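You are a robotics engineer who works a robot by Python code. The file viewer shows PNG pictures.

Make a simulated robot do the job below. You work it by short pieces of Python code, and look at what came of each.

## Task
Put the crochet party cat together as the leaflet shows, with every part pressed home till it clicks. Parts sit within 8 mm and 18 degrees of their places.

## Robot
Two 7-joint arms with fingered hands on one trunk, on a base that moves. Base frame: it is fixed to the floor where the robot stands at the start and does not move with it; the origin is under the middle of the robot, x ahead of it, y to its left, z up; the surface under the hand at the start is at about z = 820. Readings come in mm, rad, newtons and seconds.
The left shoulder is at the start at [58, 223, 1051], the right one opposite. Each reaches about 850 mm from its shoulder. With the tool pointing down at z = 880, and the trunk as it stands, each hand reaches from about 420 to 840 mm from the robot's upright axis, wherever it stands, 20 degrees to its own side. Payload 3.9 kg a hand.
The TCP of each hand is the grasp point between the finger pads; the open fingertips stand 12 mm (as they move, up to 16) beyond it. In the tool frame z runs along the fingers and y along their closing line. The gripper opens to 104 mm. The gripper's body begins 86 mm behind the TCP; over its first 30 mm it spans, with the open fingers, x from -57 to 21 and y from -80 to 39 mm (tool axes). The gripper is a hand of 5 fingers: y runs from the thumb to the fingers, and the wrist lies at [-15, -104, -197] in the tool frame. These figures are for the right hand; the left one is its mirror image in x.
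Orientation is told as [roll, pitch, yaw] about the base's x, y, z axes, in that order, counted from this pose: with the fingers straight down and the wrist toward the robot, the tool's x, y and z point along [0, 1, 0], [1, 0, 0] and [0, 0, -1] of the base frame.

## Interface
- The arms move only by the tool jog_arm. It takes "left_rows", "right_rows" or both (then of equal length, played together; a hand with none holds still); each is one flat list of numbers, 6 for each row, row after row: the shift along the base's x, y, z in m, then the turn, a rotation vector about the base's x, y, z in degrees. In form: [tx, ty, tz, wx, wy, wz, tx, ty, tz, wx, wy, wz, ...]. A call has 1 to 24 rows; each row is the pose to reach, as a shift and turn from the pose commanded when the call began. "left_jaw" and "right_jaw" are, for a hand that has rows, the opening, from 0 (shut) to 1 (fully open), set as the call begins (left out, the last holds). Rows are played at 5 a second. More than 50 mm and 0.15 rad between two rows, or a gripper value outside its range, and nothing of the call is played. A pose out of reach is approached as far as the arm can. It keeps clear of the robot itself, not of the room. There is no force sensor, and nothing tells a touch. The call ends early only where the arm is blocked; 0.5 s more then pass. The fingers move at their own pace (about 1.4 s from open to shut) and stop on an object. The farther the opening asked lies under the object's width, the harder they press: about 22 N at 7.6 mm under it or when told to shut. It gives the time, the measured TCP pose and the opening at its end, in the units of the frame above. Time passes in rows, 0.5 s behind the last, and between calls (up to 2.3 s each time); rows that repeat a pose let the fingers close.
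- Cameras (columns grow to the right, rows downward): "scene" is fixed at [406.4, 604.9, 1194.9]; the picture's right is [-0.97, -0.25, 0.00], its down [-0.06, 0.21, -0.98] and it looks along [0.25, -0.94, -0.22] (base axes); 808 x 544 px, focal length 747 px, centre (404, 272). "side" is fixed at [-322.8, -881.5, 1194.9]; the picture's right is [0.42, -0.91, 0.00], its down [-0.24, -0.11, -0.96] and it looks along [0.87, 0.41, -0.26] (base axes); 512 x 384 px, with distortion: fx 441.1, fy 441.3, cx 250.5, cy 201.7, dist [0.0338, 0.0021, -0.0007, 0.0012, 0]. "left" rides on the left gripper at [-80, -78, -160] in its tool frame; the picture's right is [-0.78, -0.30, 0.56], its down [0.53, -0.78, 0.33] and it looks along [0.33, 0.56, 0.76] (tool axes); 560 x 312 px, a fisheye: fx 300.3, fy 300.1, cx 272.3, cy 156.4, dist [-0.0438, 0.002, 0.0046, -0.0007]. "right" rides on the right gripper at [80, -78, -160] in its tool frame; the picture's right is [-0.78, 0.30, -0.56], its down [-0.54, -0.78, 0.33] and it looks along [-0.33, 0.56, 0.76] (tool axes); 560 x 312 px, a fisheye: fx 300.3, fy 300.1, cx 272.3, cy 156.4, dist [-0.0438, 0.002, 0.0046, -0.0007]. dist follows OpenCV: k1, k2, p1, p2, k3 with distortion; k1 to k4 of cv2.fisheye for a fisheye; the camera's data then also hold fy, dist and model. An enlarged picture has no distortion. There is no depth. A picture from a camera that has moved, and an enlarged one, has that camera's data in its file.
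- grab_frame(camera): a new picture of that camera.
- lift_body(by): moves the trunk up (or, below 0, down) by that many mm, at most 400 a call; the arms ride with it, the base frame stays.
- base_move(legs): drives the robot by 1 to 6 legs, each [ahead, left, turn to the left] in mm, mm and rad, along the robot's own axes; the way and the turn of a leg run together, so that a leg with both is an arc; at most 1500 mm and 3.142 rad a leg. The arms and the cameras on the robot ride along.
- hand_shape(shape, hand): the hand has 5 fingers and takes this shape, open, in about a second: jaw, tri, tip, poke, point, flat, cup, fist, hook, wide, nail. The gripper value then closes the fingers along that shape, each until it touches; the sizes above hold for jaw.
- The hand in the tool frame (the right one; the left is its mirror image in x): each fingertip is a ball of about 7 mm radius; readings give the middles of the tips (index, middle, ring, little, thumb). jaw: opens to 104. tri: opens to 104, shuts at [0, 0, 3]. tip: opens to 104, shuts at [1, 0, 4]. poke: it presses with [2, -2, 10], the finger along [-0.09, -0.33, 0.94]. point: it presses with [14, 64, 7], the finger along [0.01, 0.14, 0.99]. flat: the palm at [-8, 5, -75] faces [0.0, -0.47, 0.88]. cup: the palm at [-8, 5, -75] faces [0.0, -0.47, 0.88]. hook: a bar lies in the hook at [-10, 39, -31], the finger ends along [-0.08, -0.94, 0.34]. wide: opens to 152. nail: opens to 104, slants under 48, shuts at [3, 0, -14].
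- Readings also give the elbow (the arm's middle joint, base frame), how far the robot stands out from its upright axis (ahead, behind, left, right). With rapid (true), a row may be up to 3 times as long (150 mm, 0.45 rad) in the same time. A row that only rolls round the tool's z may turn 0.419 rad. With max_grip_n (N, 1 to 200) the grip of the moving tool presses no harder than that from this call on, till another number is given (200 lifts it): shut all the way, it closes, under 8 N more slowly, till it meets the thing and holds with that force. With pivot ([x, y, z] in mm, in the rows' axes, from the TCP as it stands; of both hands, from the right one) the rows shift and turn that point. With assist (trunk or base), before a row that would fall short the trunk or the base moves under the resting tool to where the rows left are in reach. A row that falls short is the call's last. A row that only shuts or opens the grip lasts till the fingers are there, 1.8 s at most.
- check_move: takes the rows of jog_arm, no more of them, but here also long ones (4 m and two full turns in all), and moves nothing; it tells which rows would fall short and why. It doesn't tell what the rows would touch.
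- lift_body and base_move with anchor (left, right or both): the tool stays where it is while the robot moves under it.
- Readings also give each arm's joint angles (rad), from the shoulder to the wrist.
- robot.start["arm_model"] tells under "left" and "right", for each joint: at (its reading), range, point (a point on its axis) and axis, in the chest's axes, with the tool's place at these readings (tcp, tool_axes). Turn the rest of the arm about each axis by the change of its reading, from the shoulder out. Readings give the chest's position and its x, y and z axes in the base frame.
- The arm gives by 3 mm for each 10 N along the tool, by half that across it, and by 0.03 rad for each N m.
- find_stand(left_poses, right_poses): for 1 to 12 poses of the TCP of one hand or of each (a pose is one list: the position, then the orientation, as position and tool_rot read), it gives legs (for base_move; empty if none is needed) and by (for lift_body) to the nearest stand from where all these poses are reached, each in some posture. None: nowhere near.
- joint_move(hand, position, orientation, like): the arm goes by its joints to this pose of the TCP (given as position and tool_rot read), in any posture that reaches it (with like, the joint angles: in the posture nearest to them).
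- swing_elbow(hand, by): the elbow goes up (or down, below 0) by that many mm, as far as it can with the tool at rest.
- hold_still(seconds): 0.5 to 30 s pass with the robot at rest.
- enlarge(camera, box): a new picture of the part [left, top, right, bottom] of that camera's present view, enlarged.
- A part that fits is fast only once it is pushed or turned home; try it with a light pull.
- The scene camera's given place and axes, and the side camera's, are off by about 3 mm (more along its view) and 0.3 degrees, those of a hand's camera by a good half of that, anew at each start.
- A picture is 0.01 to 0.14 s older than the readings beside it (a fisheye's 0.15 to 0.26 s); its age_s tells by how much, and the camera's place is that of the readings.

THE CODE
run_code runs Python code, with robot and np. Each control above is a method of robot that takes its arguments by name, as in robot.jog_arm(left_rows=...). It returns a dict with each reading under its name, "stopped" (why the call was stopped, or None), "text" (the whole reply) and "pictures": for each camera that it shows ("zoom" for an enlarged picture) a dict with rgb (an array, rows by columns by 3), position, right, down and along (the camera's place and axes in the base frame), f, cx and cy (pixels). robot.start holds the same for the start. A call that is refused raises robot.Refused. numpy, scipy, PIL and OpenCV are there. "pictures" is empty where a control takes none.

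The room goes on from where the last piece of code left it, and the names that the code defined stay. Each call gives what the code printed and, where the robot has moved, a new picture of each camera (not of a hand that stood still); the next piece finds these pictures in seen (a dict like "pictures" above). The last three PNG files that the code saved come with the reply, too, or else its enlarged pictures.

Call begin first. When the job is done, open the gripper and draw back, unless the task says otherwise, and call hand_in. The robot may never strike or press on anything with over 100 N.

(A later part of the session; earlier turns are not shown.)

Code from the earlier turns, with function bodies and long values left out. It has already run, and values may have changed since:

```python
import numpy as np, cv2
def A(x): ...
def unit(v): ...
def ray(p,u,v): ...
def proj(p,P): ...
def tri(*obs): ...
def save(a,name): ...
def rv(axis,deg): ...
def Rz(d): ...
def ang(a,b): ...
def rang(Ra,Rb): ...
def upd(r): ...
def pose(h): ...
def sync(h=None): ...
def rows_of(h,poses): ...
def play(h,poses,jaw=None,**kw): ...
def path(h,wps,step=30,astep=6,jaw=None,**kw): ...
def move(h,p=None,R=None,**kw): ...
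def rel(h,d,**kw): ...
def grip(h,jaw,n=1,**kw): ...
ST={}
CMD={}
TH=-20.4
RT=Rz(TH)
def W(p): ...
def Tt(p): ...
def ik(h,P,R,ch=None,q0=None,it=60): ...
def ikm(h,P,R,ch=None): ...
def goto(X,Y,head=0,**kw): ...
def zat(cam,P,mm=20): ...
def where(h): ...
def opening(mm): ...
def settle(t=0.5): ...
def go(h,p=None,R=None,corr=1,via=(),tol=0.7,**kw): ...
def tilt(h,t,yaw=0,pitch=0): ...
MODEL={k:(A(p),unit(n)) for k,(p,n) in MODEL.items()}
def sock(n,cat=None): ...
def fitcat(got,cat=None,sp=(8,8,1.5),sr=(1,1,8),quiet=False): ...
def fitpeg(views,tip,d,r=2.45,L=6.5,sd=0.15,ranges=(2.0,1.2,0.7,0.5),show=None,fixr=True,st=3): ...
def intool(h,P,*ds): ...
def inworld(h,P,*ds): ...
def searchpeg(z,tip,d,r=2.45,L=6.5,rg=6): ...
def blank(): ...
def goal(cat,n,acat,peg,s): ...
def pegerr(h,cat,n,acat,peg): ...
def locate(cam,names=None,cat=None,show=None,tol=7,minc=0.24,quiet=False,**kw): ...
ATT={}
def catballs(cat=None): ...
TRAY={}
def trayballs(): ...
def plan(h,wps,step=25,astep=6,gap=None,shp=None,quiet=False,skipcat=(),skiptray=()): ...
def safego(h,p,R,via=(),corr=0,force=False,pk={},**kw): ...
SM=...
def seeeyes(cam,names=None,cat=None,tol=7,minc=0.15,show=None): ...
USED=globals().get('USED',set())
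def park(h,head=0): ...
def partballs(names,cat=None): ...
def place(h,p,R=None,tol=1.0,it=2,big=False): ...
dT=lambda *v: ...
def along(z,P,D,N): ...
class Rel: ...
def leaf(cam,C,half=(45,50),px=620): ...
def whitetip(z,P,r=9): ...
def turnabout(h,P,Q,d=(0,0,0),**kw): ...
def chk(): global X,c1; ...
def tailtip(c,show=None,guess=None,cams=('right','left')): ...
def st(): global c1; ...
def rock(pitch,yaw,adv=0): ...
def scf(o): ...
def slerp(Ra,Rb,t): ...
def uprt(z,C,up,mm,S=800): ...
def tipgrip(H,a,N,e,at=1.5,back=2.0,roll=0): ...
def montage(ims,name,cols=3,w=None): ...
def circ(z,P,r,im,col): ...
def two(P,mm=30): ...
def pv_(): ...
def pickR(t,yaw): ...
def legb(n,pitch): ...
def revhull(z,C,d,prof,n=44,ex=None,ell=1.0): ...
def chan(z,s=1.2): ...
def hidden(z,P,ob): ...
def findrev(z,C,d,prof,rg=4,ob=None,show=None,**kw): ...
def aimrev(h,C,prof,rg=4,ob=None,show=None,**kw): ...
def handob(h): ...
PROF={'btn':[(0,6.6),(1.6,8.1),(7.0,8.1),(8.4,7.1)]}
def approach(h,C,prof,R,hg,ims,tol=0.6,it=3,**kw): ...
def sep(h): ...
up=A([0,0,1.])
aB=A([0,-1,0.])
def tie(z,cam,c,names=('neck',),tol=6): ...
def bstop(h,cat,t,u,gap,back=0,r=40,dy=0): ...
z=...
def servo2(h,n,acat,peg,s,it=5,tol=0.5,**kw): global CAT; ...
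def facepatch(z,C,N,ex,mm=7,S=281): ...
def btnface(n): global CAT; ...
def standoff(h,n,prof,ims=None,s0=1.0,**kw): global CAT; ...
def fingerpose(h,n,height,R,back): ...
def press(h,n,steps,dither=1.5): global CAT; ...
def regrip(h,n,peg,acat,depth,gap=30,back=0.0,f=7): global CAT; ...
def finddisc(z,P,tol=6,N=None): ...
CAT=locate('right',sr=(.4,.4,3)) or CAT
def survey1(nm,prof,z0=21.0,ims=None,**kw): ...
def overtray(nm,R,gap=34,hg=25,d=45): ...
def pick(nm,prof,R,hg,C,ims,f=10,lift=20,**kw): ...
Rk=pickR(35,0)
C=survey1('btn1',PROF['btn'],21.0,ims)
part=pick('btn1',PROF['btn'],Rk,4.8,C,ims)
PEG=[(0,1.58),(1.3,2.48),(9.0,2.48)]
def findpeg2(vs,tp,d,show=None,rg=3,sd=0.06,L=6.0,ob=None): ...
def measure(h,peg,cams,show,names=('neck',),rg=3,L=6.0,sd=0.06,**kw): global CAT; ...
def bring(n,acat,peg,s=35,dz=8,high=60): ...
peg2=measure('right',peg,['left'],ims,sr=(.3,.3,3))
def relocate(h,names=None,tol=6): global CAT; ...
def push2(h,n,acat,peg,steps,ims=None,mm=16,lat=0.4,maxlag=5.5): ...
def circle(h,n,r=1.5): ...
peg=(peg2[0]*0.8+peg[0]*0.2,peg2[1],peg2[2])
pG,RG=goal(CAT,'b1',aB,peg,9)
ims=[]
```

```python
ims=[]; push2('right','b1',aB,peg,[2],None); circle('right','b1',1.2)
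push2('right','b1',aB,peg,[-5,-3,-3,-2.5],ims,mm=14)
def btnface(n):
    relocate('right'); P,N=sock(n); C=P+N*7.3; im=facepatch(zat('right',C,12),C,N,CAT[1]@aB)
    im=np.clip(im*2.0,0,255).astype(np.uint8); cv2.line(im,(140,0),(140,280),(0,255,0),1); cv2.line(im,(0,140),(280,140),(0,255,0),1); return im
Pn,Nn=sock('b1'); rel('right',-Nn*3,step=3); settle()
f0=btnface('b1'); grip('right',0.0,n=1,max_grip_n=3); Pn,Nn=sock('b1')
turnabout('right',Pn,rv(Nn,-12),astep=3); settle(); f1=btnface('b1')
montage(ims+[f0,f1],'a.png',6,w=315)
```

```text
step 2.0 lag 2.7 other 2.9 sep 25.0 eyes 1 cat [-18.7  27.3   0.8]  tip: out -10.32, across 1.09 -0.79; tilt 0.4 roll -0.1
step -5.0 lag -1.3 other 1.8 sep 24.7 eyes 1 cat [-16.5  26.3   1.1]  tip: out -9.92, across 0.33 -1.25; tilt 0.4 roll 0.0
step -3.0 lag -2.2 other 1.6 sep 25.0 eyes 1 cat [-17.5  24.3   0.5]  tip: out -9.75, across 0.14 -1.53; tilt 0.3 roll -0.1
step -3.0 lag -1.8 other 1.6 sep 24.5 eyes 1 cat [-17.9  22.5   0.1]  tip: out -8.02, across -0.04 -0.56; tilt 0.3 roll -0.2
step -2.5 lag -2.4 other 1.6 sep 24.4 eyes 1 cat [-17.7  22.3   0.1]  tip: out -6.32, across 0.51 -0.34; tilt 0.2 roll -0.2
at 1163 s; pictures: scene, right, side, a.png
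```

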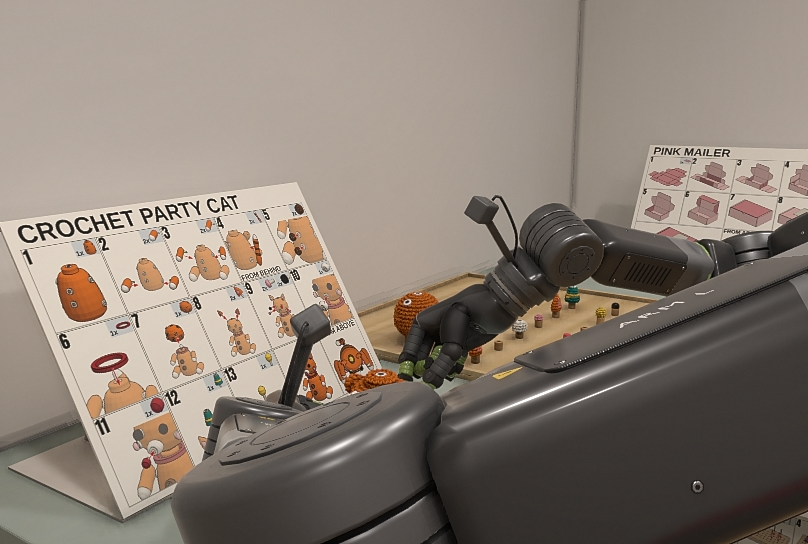

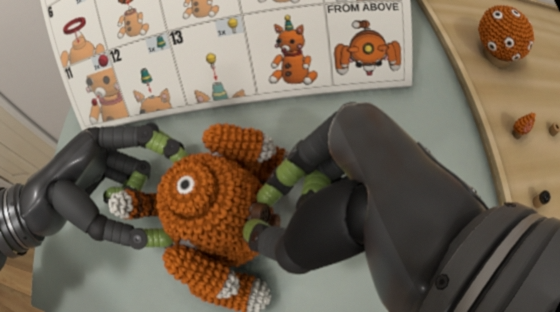

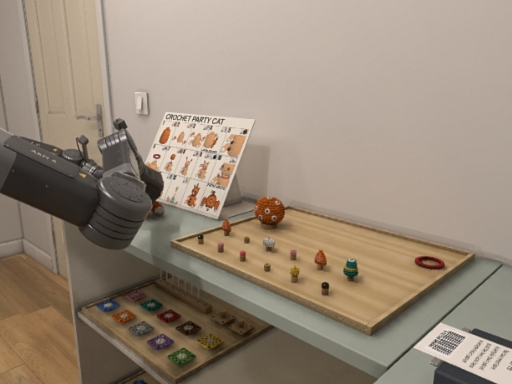

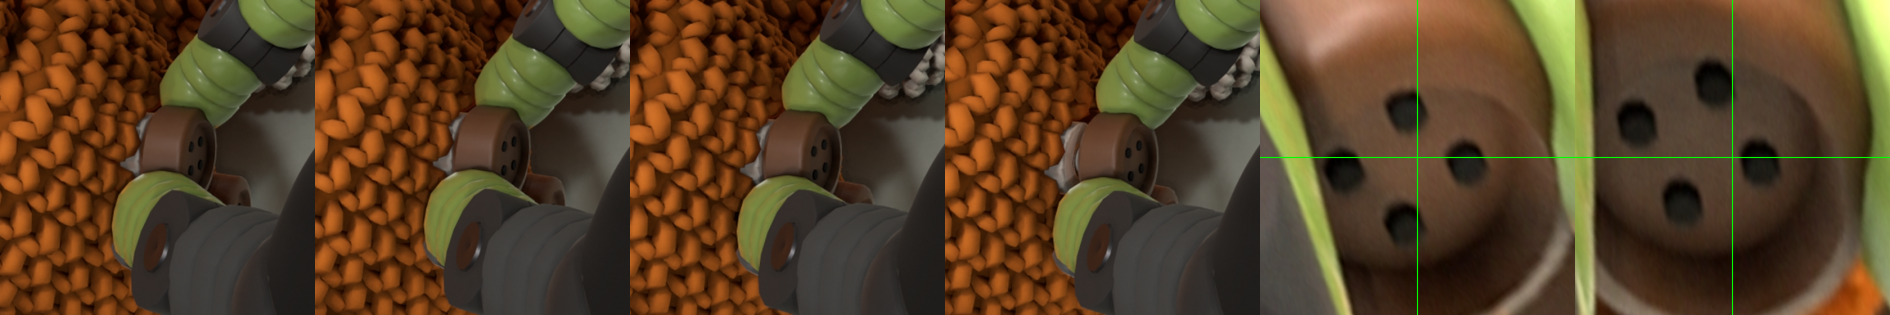

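```python
turnabout('right',Pn,rv(Nn,12),astep=3); push2('right','b1',aB,peg,[2],None)
grip('right',opening(30),n=3); Pn,Nn=sock('b1'); rel('right',Nn*22,step=6); settle(); USED.add('b1')
def standoff(h,n,prof,ims=None,s0=0.5,**kw):
    relocate(h); P,N=sock(n); C=P+N*s0; z=zat(h,C+N*4,max(r for _,r in prof)+8); u,gr=findrev(z,C,N,prof,2.5,handob(h),ims,**kw)
    o,v=ray(z,*u); C2=o+v*((C-o)@v); D=C2-C; s=along(z,C,D,N); side=D@unit(np.cross(v,N)); print('  stand-off %.2f, sideways %.2f'%(s0+s,side)); return s0+s
ims=[]; standoff('right','b1',PROF['btn'],ims)
def fingerpress(h,n,height,ims=None,steps=(3,2.5,2.5,2,2,2),R=None,dither=1.5):
    grip(h,opening(8),n=3,max_grip_n=200); settle(); R=pose(h)[1] if R is None else R
    place(h,fingerpose(h,n,height,R,5),R,it=0); relocate(h); place(h,fingerpose(h,n,height,R,2.5),R,it=1)
    if ims is not None: ims.append(zat(h,sock(n)[0]+sock(n)[1]*height,20)['rgb'])
    press(h,n,steps,dither)
    if ims is not None: ims.append(zat(h,sock(n)[0]+sock(n)[1]*height,20)['rgb'])
    rel(h,sock(n)[1]*22,step=5); settle()
fingerpress('right','b1',8.3,ims); standoff('right','b1',PROF['btn'],ims)
montage(ims,'a.png',4,w=450)
```

```text
step 2.0 lag -0.2 other 1.2 sep 26.5 eyes 1 cat [-18.1  22.4  -0.3]  tip: out -9.05, across -0.29 -0.18; tilt 0.3 roll -0.1
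  stand-off -0.36, sideways 1.34
  press 3.0 lag 0.5 other 0.1
  press 2.5 lag 0.7 other 0.1
  press 2.5 lag 4.2 other 0.3
  press 2.0 lag 3.0 other 1.2
  press 2.0 lag 4.2 other 0.1
  press 2.0 lag 4.3 other 2.3
  stand-off -0.29, sideways -0.79
at 1187 s; pictures: scene, right, side, a.png
```

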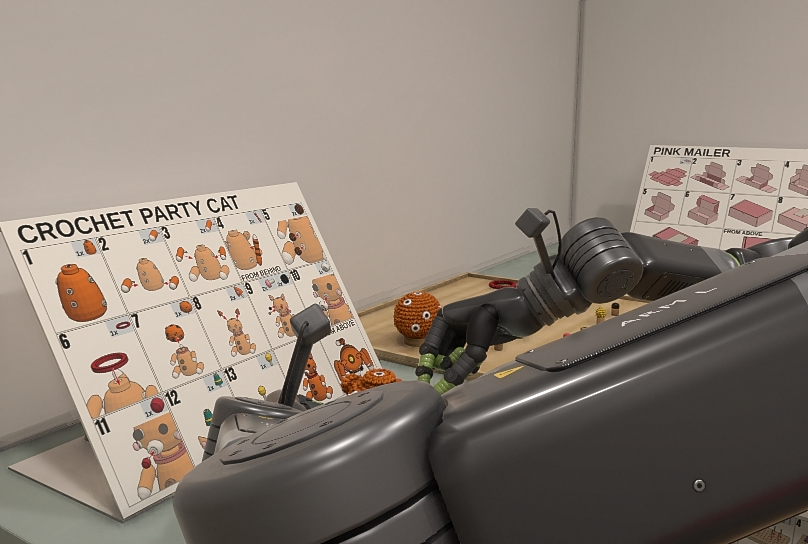

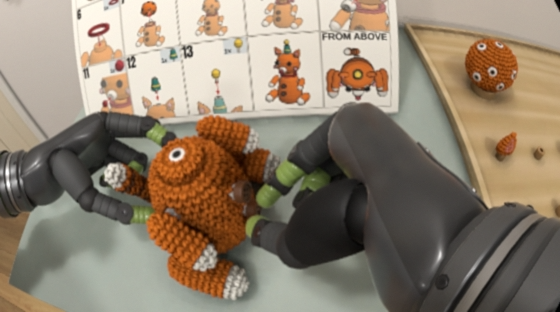

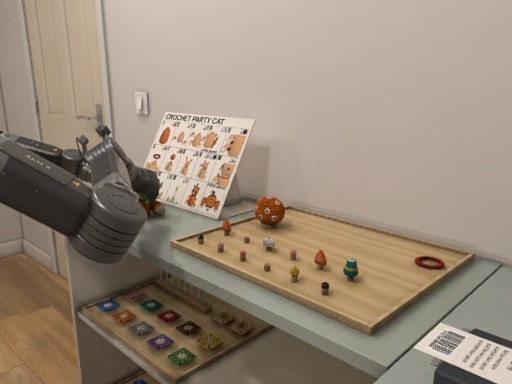

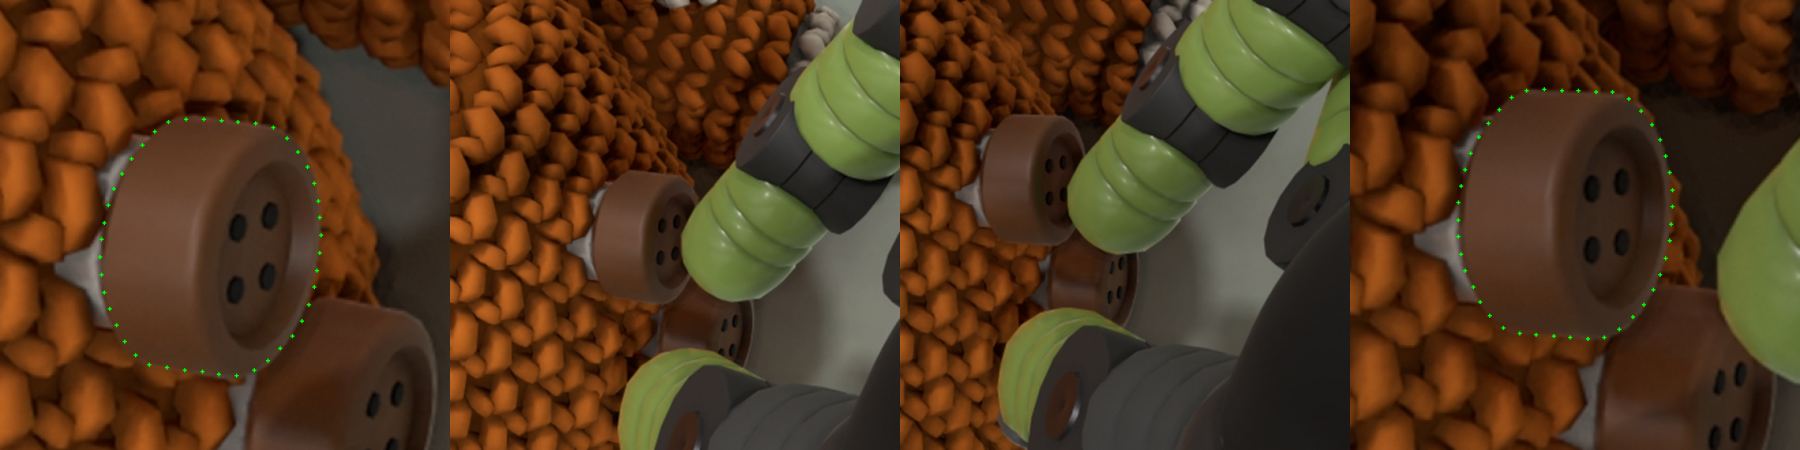

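```python
def regrip(h,n,peg,acat,prof,depth=9.0,gap=30,f=7,it=3,tol=0.8,**kw):
    global CAT
    grip(h,opening(gap),n=3)
    for k in range(it+1):
        settle(); g=seeeyes(h,None,CAT,tol=6,minc=0.25); P,N=sock(n); z=zat(h,P+N*4,max(r for _,r in prof)+8); u,gr=findrev(z,P,N,prof,3,handob(h),None,**kw)
        CAT=fitcat(g+[(n,z,u)],CAT,sp=(2,2,1.2),sr=(.3,.3,2),quiet=True); e=pegerr(h,CAT,n,acat,peg); P,N=sock(n); q,Q=pose(h)
        if (np.hypot(e[1],e[2])<tol and abs(e[0]+depth)<0.8) or k==it: break
        p=P-N*depth-Q@peg[0]; assert np.linalg.norm(p-q)<35
        rel(h,(p-q)*(1 if np.linalg.norm(p-q)>2.5 else 0.7),step=6)
    grip(h,0.0,n=4,max_grip_n=3); grip(h,0.0,n=1,max_grip_n=f); settle(); print('sep',sep(h)); sync()
regrip('right','b1',peg,aB,PROF['btn']); ims=[]
push2('right','b1',aB,peg,[-2.5,-2.5,-2],ims,mm=14)
Pn,Nn=sock('b1'); rel('right',-Nn*4,step=3); settle()
f0=btnface('b1'); grip('right',0.0,n=1,max_grip_n=3); Pn,Nn=sock('b1')
turnabout('right',Pn,rv(Nn,-12),astep=3); settle(); f1=btnface('b1')
montage(ims+[f0,f1],'a.png',5,w=380)
```

```text
tip: out 11.62, across -15.38 -0.26; tilt 0.9 roll -0.4
  tip: out -9.19, across -1.06 -0.64; tilt 0.8 roll -0.4
  tip: out -8.33, across -0.16 -0.02; tilt 0.8 roll -0.4
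sep 27.1
step -2.5 lag -0.3 other 0.4 sep 25.6 eyes 1 cat [-16.3  21.6  -1. ]  tip: out -8.19, across 0.36 -0.91; tilt 0.8 roll -0.3
step -2.5 lag 0.5 other 0.1 sep 25.9 eyes 1 cat [-15.4  19.7  -1.1]  tip: out -6.56, across 0.08 0.99; tilt 0.8 roll -0.5
step -2.0 lag -0.1 other 0.2 sep 25.2 eyes 1 cat [-16.1  18.8  -1.5]  tip: out -6.02, across -0.70 1.33; tilt 0.8 roll -0.5
at 1201 s; pictures: scene, right, side, a.png
```

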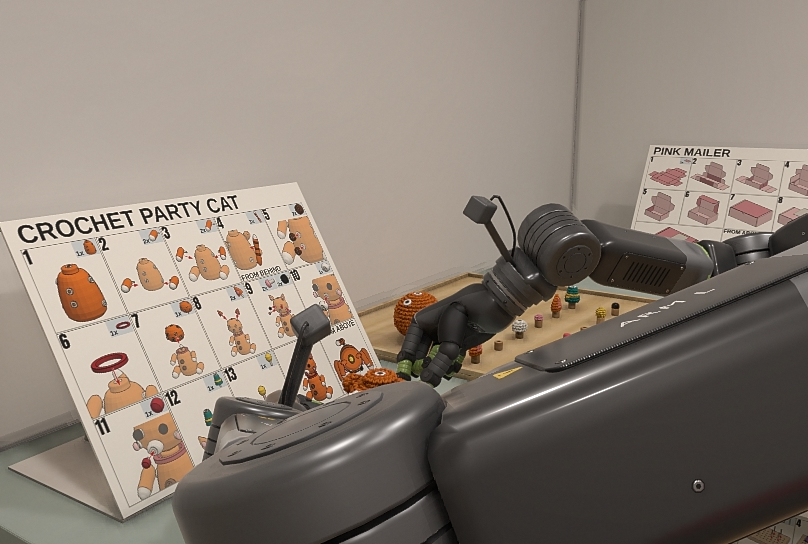

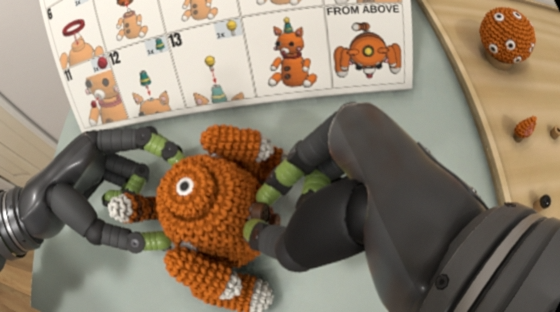

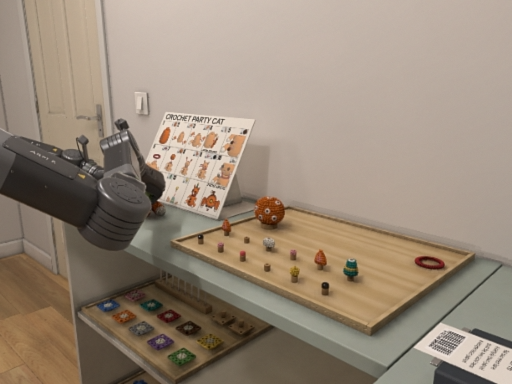

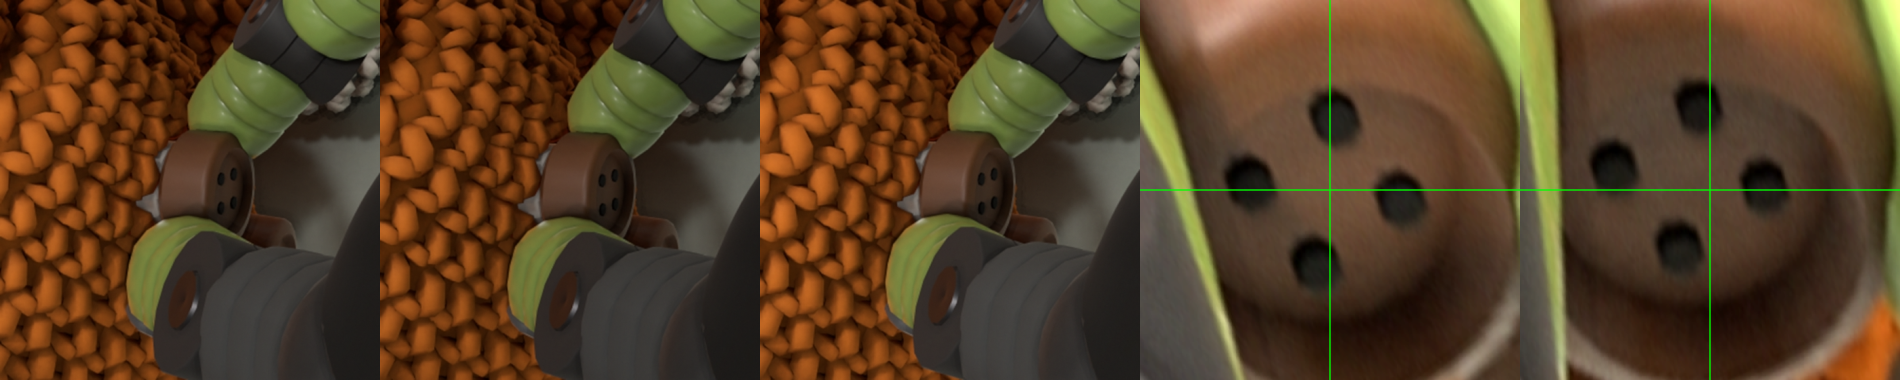

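```python
import datetime, inspect
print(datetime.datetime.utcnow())
grip('right',opening(30),n=3); rel('right',sock('b1')[1]*25)
print(where())
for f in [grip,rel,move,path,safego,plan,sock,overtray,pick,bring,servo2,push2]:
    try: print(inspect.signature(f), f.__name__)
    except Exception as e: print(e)
```

```text
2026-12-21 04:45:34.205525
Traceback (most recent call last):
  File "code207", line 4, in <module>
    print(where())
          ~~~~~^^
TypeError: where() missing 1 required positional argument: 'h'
at 1204 s; pictures: scene, right, side
```

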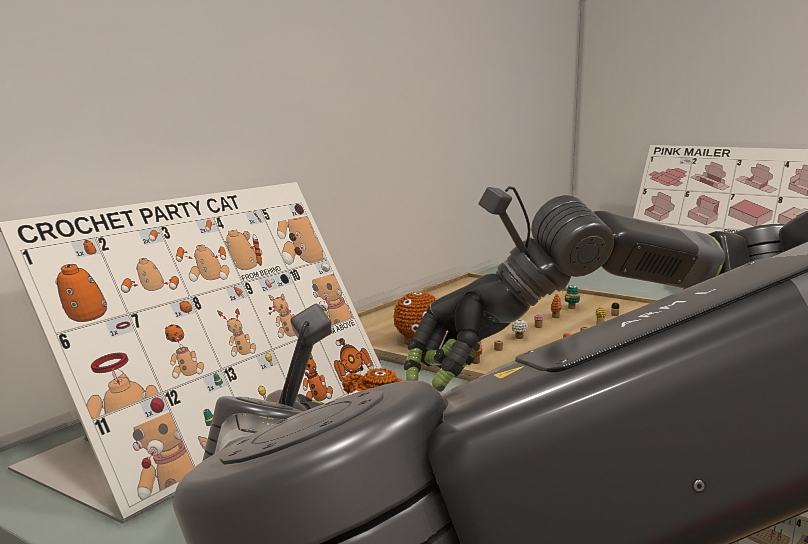

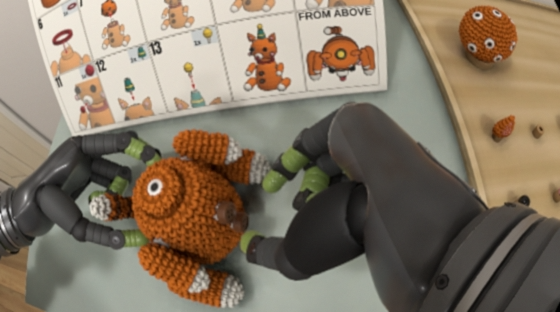

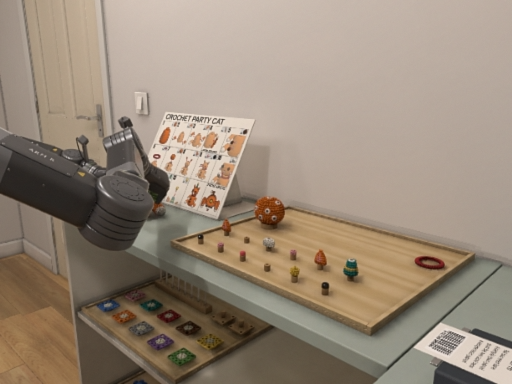

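```python
import types
names=[k for k,v in globals().items() if isinstance(v,types.FunctionType) and v.__module__ in (None,'__main__','builtins',__name__ if '__name__' in globals() else None)]
out=[]
for k in names:
    try: out.append(k+str(inspect.signature(globals()[k])).replace(' ','').replace('\n',''))
    except Exception as e: pass
s='; '.join(out); print(len(s)); print(s[:5800])
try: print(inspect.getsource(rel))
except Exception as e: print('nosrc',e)
```

```text
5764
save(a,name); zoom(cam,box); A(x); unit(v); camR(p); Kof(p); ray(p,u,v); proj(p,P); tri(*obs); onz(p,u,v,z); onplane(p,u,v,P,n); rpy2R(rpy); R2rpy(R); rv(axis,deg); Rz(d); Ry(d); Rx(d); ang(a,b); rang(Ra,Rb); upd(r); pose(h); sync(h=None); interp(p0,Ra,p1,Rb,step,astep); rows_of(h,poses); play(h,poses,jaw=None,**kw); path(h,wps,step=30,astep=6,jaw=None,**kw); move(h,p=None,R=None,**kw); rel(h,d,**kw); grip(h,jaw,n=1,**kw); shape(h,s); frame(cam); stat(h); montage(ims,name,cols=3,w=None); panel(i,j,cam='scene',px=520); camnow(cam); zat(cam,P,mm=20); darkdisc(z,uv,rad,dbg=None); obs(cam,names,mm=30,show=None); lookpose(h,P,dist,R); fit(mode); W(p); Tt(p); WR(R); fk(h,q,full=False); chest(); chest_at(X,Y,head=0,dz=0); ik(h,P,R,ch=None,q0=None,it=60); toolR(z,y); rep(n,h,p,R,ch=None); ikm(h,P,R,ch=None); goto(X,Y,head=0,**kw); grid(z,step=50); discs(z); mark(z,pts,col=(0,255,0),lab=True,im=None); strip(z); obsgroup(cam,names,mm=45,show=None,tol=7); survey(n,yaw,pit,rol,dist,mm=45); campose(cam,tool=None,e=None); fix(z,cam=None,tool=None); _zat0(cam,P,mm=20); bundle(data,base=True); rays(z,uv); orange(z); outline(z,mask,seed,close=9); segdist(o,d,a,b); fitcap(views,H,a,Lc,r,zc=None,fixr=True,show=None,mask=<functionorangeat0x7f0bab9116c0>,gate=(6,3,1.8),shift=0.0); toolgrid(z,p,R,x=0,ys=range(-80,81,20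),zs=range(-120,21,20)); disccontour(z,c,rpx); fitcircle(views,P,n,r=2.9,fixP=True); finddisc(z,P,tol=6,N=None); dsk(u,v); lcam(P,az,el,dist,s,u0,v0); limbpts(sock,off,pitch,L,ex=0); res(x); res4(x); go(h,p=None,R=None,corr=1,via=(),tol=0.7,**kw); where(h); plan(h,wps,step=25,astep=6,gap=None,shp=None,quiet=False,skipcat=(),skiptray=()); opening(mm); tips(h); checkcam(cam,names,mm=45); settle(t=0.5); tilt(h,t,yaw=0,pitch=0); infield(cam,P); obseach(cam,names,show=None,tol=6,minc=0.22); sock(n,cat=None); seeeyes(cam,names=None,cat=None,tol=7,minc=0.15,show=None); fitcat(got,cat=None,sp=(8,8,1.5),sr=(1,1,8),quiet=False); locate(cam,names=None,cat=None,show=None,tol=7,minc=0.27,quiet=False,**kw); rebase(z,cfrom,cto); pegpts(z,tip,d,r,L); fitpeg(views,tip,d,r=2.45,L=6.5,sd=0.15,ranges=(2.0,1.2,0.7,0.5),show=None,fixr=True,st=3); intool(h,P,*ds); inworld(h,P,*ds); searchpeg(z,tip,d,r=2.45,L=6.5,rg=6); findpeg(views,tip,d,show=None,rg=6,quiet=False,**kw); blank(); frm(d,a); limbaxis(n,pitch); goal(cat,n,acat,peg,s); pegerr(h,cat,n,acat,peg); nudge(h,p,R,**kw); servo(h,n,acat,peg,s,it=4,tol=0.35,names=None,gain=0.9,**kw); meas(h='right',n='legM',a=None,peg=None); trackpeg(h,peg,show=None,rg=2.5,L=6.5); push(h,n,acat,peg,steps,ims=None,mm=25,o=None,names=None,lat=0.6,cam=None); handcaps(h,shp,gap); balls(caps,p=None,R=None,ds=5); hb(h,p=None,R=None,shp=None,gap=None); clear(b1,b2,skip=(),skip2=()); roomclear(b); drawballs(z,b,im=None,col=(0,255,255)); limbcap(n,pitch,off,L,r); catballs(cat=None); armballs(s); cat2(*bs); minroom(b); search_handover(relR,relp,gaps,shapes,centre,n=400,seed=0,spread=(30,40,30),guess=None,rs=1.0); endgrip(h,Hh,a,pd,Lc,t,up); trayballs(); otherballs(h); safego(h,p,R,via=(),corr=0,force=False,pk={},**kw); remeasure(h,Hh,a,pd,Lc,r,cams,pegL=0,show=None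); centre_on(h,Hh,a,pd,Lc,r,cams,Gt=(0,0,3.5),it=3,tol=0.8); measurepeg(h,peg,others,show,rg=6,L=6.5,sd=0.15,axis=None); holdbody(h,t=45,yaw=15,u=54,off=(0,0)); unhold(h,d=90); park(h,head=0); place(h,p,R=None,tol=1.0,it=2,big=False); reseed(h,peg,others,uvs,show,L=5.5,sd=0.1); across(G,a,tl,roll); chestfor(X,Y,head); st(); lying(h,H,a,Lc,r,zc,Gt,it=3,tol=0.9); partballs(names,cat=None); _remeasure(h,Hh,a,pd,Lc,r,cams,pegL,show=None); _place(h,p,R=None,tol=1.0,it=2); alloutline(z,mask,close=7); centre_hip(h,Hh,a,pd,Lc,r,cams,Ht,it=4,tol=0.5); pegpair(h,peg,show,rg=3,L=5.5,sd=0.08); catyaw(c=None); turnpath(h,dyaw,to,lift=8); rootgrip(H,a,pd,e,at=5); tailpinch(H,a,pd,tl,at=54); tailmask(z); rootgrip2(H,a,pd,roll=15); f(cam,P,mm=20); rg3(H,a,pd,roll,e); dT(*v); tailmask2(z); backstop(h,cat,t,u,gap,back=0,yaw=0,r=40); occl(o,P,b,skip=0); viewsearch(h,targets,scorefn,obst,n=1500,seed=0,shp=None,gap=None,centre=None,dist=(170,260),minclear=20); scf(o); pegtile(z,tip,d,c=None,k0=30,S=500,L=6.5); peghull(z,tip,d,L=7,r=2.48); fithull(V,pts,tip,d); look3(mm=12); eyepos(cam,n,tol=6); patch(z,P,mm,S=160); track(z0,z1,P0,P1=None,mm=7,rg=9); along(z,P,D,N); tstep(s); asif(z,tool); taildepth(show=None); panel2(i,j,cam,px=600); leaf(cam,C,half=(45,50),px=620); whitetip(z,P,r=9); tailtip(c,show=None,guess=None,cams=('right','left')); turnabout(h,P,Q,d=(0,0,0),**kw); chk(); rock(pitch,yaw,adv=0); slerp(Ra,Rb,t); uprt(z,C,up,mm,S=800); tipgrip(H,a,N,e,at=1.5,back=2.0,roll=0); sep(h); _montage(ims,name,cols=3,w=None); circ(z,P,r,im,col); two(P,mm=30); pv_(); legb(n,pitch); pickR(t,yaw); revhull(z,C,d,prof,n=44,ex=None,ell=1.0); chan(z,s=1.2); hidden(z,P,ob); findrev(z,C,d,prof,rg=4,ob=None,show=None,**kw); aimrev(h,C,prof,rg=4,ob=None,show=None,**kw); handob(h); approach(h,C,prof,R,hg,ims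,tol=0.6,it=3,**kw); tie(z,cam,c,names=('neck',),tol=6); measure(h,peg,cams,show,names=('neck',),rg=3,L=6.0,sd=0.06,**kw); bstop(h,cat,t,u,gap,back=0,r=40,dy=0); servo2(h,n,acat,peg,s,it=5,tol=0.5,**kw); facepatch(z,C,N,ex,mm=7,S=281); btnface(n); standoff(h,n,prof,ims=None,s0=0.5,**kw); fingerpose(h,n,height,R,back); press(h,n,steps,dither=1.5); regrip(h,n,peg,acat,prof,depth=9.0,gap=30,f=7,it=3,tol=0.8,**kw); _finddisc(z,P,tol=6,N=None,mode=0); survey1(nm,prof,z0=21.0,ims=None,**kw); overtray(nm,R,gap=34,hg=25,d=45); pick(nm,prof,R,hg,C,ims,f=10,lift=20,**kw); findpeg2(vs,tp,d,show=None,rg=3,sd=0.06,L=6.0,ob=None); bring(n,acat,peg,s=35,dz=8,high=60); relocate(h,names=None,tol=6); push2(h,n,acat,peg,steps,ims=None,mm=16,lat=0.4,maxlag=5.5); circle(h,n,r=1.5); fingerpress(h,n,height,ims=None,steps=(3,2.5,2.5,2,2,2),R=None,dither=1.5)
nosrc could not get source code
at 1204 s; pictures: none, as the robot has not moved
```

```python
import dis
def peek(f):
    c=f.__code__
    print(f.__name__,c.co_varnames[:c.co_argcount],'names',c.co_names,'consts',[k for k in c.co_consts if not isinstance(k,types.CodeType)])
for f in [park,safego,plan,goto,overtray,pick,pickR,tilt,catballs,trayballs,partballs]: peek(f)
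print(ATT if not isinstance(ATT,dict) else {k:type(v) for k,v in ATT.items()}, USED, TRAY)
print(CAT)
where('left'); where('right')
```

```text
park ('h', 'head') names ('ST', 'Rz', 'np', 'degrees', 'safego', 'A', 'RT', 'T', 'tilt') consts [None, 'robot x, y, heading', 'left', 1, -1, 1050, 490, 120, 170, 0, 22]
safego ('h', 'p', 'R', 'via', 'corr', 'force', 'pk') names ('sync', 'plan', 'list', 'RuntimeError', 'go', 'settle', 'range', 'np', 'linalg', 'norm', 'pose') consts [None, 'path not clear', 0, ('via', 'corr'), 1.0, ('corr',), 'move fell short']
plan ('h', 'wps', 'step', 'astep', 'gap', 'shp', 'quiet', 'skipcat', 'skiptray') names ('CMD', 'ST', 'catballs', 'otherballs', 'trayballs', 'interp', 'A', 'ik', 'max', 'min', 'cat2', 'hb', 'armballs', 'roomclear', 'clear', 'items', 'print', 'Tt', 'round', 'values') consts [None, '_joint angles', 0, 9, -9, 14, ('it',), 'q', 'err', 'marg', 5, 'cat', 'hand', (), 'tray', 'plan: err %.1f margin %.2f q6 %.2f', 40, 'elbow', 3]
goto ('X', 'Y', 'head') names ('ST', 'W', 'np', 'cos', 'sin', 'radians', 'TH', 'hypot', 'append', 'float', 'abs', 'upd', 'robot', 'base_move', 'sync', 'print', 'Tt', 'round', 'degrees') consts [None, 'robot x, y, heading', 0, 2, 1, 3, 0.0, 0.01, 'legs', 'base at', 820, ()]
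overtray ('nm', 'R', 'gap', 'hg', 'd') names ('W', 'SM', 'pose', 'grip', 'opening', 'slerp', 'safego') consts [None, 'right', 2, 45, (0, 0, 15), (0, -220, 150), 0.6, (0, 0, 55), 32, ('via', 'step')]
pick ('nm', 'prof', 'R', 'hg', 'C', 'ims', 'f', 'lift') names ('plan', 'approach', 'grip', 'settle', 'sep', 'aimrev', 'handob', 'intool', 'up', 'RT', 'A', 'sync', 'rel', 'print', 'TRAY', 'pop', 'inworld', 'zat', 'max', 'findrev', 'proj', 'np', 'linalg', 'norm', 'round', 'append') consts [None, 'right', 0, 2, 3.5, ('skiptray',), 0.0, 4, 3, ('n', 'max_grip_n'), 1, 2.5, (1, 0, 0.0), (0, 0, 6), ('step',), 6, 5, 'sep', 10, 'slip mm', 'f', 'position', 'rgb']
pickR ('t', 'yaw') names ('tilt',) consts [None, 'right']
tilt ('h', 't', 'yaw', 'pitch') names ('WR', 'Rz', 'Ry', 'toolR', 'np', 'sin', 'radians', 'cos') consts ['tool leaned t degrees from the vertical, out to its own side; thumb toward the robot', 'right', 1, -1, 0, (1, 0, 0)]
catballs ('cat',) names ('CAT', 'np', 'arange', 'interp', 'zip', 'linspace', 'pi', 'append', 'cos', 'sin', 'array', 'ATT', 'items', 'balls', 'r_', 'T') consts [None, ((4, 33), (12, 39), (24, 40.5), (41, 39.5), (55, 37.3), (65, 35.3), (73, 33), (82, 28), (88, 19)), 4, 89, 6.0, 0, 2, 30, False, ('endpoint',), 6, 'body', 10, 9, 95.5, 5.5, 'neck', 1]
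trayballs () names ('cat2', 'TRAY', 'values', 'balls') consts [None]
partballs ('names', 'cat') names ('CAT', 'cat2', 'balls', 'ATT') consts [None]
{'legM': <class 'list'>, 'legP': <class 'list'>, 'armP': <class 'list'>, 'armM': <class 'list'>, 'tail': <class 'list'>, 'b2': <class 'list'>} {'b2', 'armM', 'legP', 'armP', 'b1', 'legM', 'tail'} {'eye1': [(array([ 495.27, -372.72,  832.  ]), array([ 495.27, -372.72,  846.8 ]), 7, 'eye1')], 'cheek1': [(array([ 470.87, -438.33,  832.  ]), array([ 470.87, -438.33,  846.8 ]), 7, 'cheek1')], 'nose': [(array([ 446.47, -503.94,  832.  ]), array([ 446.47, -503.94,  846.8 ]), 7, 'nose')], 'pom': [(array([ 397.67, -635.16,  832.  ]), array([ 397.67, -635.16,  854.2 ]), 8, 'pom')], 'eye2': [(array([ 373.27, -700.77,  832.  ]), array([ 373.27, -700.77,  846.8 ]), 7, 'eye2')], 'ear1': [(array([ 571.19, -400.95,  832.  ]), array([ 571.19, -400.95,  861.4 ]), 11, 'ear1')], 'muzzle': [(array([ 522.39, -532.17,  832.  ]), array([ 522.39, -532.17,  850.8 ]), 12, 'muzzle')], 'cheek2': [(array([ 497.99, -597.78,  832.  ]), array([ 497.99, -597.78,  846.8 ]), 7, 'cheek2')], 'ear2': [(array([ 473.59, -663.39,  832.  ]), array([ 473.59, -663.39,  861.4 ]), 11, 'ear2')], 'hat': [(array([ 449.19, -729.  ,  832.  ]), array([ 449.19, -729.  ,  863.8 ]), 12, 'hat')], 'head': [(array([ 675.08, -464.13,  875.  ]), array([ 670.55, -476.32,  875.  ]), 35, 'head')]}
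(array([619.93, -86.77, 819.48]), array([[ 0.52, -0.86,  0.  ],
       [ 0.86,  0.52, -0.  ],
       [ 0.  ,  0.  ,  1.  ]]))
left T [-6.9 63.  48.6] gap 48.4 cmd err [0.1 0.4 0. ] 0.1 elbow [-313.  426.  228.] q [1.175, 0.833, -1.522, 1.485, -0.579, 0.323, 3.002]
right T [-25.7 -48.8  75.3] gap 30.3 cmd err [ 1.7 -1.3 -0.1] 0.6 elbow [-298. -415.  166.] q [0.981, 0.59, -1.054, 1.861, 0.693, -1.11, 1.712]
at 1204 s; pictures: none, as the robot has not moved
```

```python
print(ATT['b2'], ATT['tail'])
ATT['b1']=[(a+ (A(MODEL['b1'][0])-A(MODEL['b2'][0])), b+(A(MODEL['b1'][0])-A(MODEL['b2'][0])), r, 'b1') for a,b,r,_ in ATT['b2']]
print(MODEL)
print(ATT['b1'])
d=sock('tail')[1]; d=unit(d*[1,1,0])
p,R=pose('left')
plan('left',[(p+d*30,R),(p+d*60+[0,0,10],R),(p+d*80+[0,0,80],R)])
p,R=pose('right')
d2=unit(sock('b1')[1]*[1,1,0])
plan('right',[(p+d2*30+[0,0,20],R),(p+d2*60+[0,0,100],R)])
```

```text
[(array([-43.55,   0.  ,  41.31]), array([-43.55,   0.  ,  41.31]), 8, 'b2')] [(array([52.04,  0.  , 27.08]), array([52.04, 21.32, 92.7 ]), 10.3, 'tail')]
{'neck': (array([  0.  ,   0.  , 101.17]), array([0., 0., 1.])), 'b1': (array([-37.45,   0.  ,  65.04]), array([-0.97,  0.  ,  0.24])), 'b2': (array([-41.57,   0.  ,  41.05]), array([-0.99,  0.  ,  0.13])), 'armP': (array([ 0.  , 35.2 , 73.03]), array([0.  , 0.92, 0.38])), 'armM': (array([  0.  , -35.2 ,  73.03]), array([ 0.  , -0.92,  0.38])), 'legP': (array([ 0.  , 42.22, 23.98]), array([0.  , 1.  , 0.03])), 'legM': (array([  0.  , -42.22,  23.98]), array([ 0.  , -1.  ,  0.03])), 'tail': (array([42.04,  0.  , 27.08]), array([1., 0., 0.]))}
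[(array([-39.43,   0.  ,  65.3 ]), array([-39.43,   0.  ,  65.3 ]), 8, 'b1')]
left plan: err 0.0 margin 0.43 q6 0.49 {'table': (20.2, 'f3'), 'cat': (5.6, 'tht', 'tail')} elbow [-312.  451.  342.]
right plan: err 0.0 margin 0.53 q6 -1.15 {'cat': (37.4, 'tht', 'b1')} elbow [-307. -457.  212.]
at 1204 s; pictures: none, as the robot has not moved
```

```python
p,R=pose('left')
path('left',[(p+d*30,R),(p+d*60+[0,0,10],R),(p+d*80+[0,0,80],R)],step=15)
p,R=pose('right')
path('right',[(p+d2*30+[0,0,20],R),(p+d2*60+[0,0,100],R)],step=25)
park('left'); park('right')
settle()
z=zat('scene',sock('neck')[0]-[0,0,40],110)
save(z['rgb'],'a.png')
```

```text
left plan: err 299.6 margin 0.00 q6 0.36 {} elbow [-407.  272.  628.]
Traceback (most recent call last):
  File "code211", line 5, in <module>
    park('left'); park('right')
    ~~~~^^^^^^^^
  File "code81", line 4, in park
    safego(h,A([x,y,1050])+Q@[490,s*(120 if h=='left' else 170),0],Q@RT.T@tilt(h,22))
    ~~~~~~^^^^^^^^^^^^^^^^^^^^^^^^^^^^^^^^^^^^^^^^^^^^^^^^^^^^^^^^^^^^^^^^^^^^^^^^^^^
RuntimeError: path not clear
at 1208 s; pictures: scene, right, left, side
```

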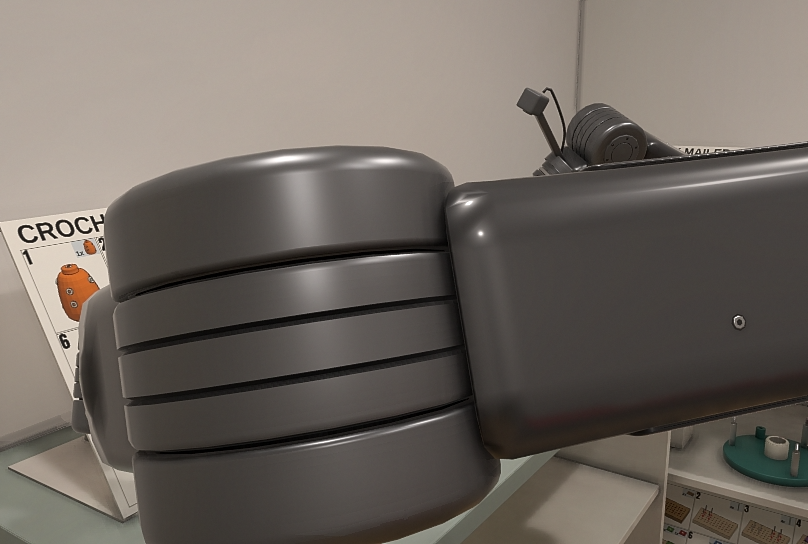

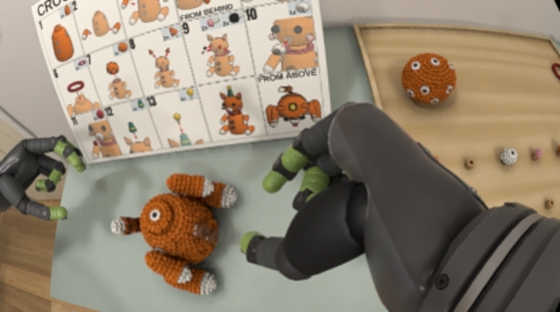

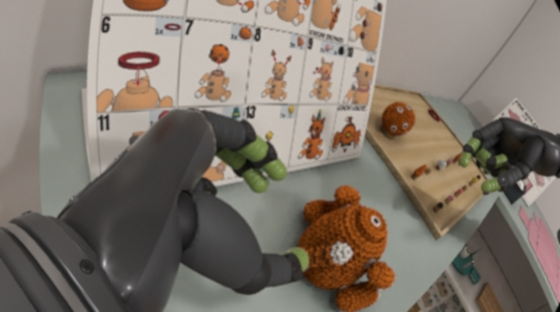

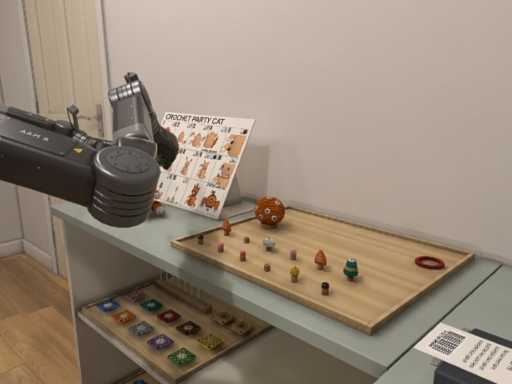

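```python
where('left'); where('right')
am=robot.start['arm_model']
for h in ['left','right']:
    J=am[h]; print(h, J.keys() if isinstance(J,dict) else type(J))
    js=J['joints'] if isinstance(J,dict) and 'joints' in J else J
    try: print([j['range'] for j in js])
    except Exception as e: print(e)
print(ST['robot x, y, heading'], TH)
x,y,hd=ST['robot x, y, heading']
Q=Rz(np.degrees(hd)); pt=A([x,y,1050])+Q@[490,120,0]; Rt=Q@RT.T@tilt('left',22)
print(Tt(pt), rang(pose('left')[1],Rt))
p,R=pose('left')
for dz in [(0,0,0),(-30,0,0)]:
    plan('left',[(pt+dT(*dz),Rt)])
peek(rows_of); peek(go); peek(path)
```

```text
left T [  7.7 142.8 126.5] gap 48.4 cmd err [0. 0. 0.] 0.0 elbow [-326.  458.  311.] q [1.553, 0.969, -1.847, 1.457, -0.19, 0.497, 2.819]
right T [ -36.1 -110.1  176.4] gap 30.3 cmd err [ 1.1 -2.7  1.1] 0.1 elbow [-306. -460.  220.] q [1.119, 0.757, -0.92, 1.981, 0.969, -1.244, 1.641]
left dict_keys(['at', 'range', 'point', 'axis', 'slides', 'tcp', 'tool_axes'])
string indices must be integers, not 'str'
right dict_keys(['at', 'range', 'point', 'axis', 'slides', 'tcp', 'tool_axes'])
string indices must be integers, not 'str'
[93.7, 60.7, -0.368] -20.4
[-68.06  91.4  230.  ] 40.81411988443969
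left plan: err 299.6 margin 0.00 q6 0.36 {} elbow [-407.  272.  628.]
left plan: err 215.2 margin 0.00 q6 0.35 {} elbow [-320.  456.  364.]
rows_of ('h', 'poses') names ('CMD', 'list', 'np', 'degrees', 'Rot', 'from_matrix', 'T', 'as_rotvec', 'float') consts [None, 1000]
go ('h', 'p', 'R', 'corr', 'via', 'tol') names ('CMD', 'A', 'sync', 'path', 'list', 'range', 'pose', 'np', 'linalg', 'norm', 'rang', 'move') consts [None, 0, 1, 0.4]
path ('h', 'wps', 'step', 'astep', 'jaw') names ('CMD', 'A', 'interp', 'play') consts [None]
at 1208 s; pictures: none, as the robot has not moved
```

```python
print(am['left']['range'], am['right']['range'])
def cm(h,wps,n=600):
    sync(h)
    rows=rows_of(h,wps)
    r=robot.check_move(**{h+'_rows':rows})
    print(r['text'][:n]); return r
r=cm('left',[(pt,Rt)])
```

```text
[[-1.15192, 2.96706], [-0.40143, 2.56563], [-2.56563, 2.56563], [0.03491, 2.51327], [-2.86234, 2.86234], [-2.00713, 2.00713], [-3.00197, 3.00197]] [[-1.15192, 2.96706], [-0.40143, 2.56563], [-2.56563, 2.56563], [0.03491, 2.51327], [-2.86234, 2.86234], [-2.00713, 2.00713], [-3.00197, 3.00197]]
left hand would fall short: row 1 (row 1: joint 3, 7 at its end (1 is at the shoulder); short by 78.0 mm and 0.401 rad; another posture of the arm reaches the last pose; with assist the robot looks for a place from which the rows are in reach)
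left fingertips at the last pose, as now bent (base frame): [[619.0, -26.0, 1051.0], [625.0, -10.0, 1045.0], [603.0, 38.0, 1093.0], [606.0, 50.0, 1096.0], [563.0, 5.0, 1049.0]]
at 1208 s; pictures: scene, side
```

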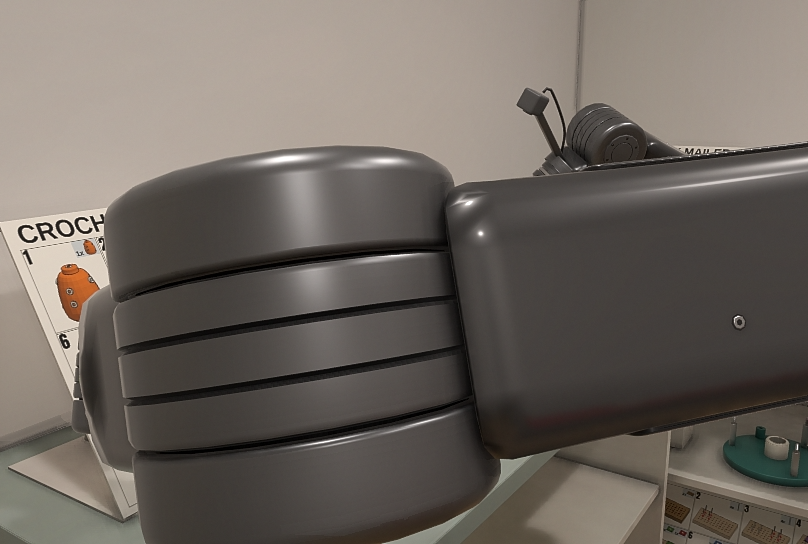

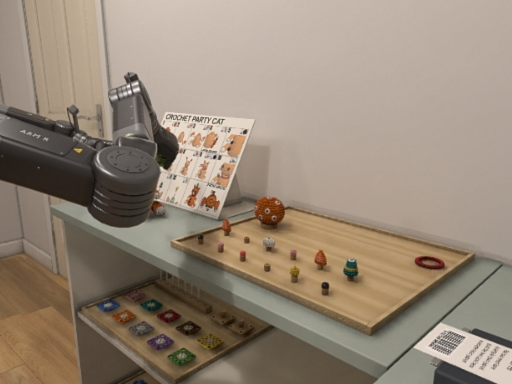

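```python
p,R=pose('left')
plan('left',[(W([-10,170,200]),R)])
r=cm('left',[(W([-10,170,200]),R)],200)
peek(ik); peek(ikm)
o=ik('left',W([-10,170,200]),R,q0=A([1.119, 0.757, -0.92, 1.981, 0.969, -1.244, 1.641]))
print(o)
o=ik('left',pt,Rt,q0=A([1.119, 0.757, -0.92, 1.981, 0.969, -1.244, 1.641]))
print(o)
blank()
```

```text
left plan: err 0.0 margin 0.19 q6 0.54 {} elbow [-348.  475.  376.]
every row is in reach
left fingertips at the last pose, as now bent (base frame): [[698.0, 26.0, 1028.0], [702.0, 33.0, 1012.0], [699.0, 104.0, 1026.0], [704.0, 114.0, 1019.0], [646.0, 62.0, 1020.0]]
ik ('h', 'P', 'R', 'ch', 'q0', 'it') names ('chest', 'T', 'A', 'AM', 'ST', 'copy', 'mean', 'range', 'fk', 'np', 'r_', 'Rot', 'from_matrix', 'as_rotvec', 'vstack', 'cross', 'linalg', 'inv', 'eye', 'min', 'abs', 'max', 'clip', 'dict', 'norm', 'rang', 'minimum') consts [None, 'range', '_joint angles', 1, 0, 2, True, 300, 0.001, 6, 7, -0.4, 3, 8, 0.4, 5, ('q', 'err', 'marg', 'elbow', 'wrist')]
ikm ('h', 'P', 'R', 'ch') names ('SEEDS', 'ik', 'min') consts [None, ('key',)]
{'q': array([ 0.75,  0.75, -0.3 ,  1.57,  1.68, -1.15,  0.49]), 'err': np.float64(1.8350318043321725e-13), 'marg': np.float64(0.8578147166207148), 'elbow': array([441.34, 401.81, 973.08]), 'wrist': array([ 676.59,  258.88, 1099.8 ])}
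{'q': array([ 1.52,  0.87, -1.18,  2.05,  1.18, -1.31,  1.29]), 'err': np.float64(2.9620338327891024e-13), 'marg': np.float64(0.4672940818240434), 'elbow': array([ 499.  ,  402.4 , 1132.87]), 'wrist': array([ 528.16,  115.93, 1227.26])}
at 1208 s; pictures: scene, side, z.png
```

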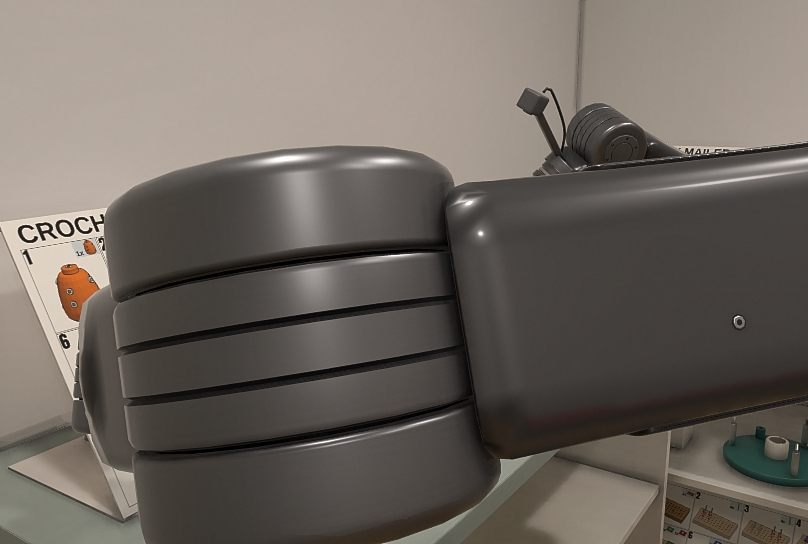

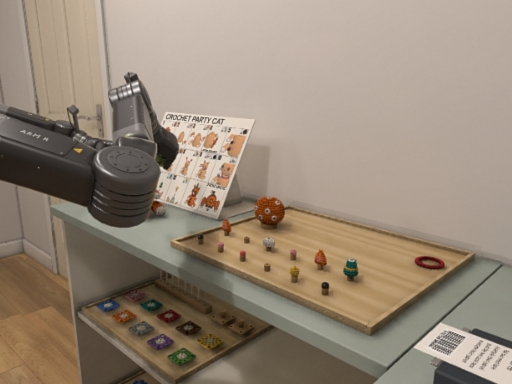

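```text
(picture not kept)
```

```python
p,R=pose('left')
safego('left',W([-10,170,230]),R)
park('right')
where('left'); where('right')
goto(-720,-380,0)
where('left'); where('right')
blank()
```

```text
left plan: err 0.0 margin 0.11 q6 0.56 {} elbow [-353.  474.  393.]
right plan: err 0.0 margin 0.47 q6 -1.24 {} elbow [-345. -515.  304.]
left T [ -9.  169.4 231.8] gap 48.4 cmd err [ 1.  -0.6  1.8] 0.1 elbow [-358.  475.  382.] q [1.974, 1.063, -2.11, 1.576, -0.187, 0.571, 3.0]
right T [ -71.9 -197.   228.2] gap 30.3 cmd err [-0.4  1.6 -1.8] 0.4 elbow [-336. -511.  276.] q [1.288, 0.963, -0.888, 2.061, 1.196, -1.37, 1.122]
base at [-713. -384.] 0.5
left T [-173.1 -187.3  232.4] gap 48.4 cmd err [0. 0. 0.] 0.0 elbow [-525.  113.  379.] q [1.974, 1.065, -2.112, 1.578, -0.187, 0.569, 3.0]
right T [-229.5 -554.8  228.7] gap 30.3 cmd err [0. 0. 0.] 0.0 elbow [-490. -864.  275.] q [1.286, 0.965, -0.888, 2.063, 1.196, -1.37, 1.124]
at 1215 s; pictures: scene, right, left, side, z.png
```

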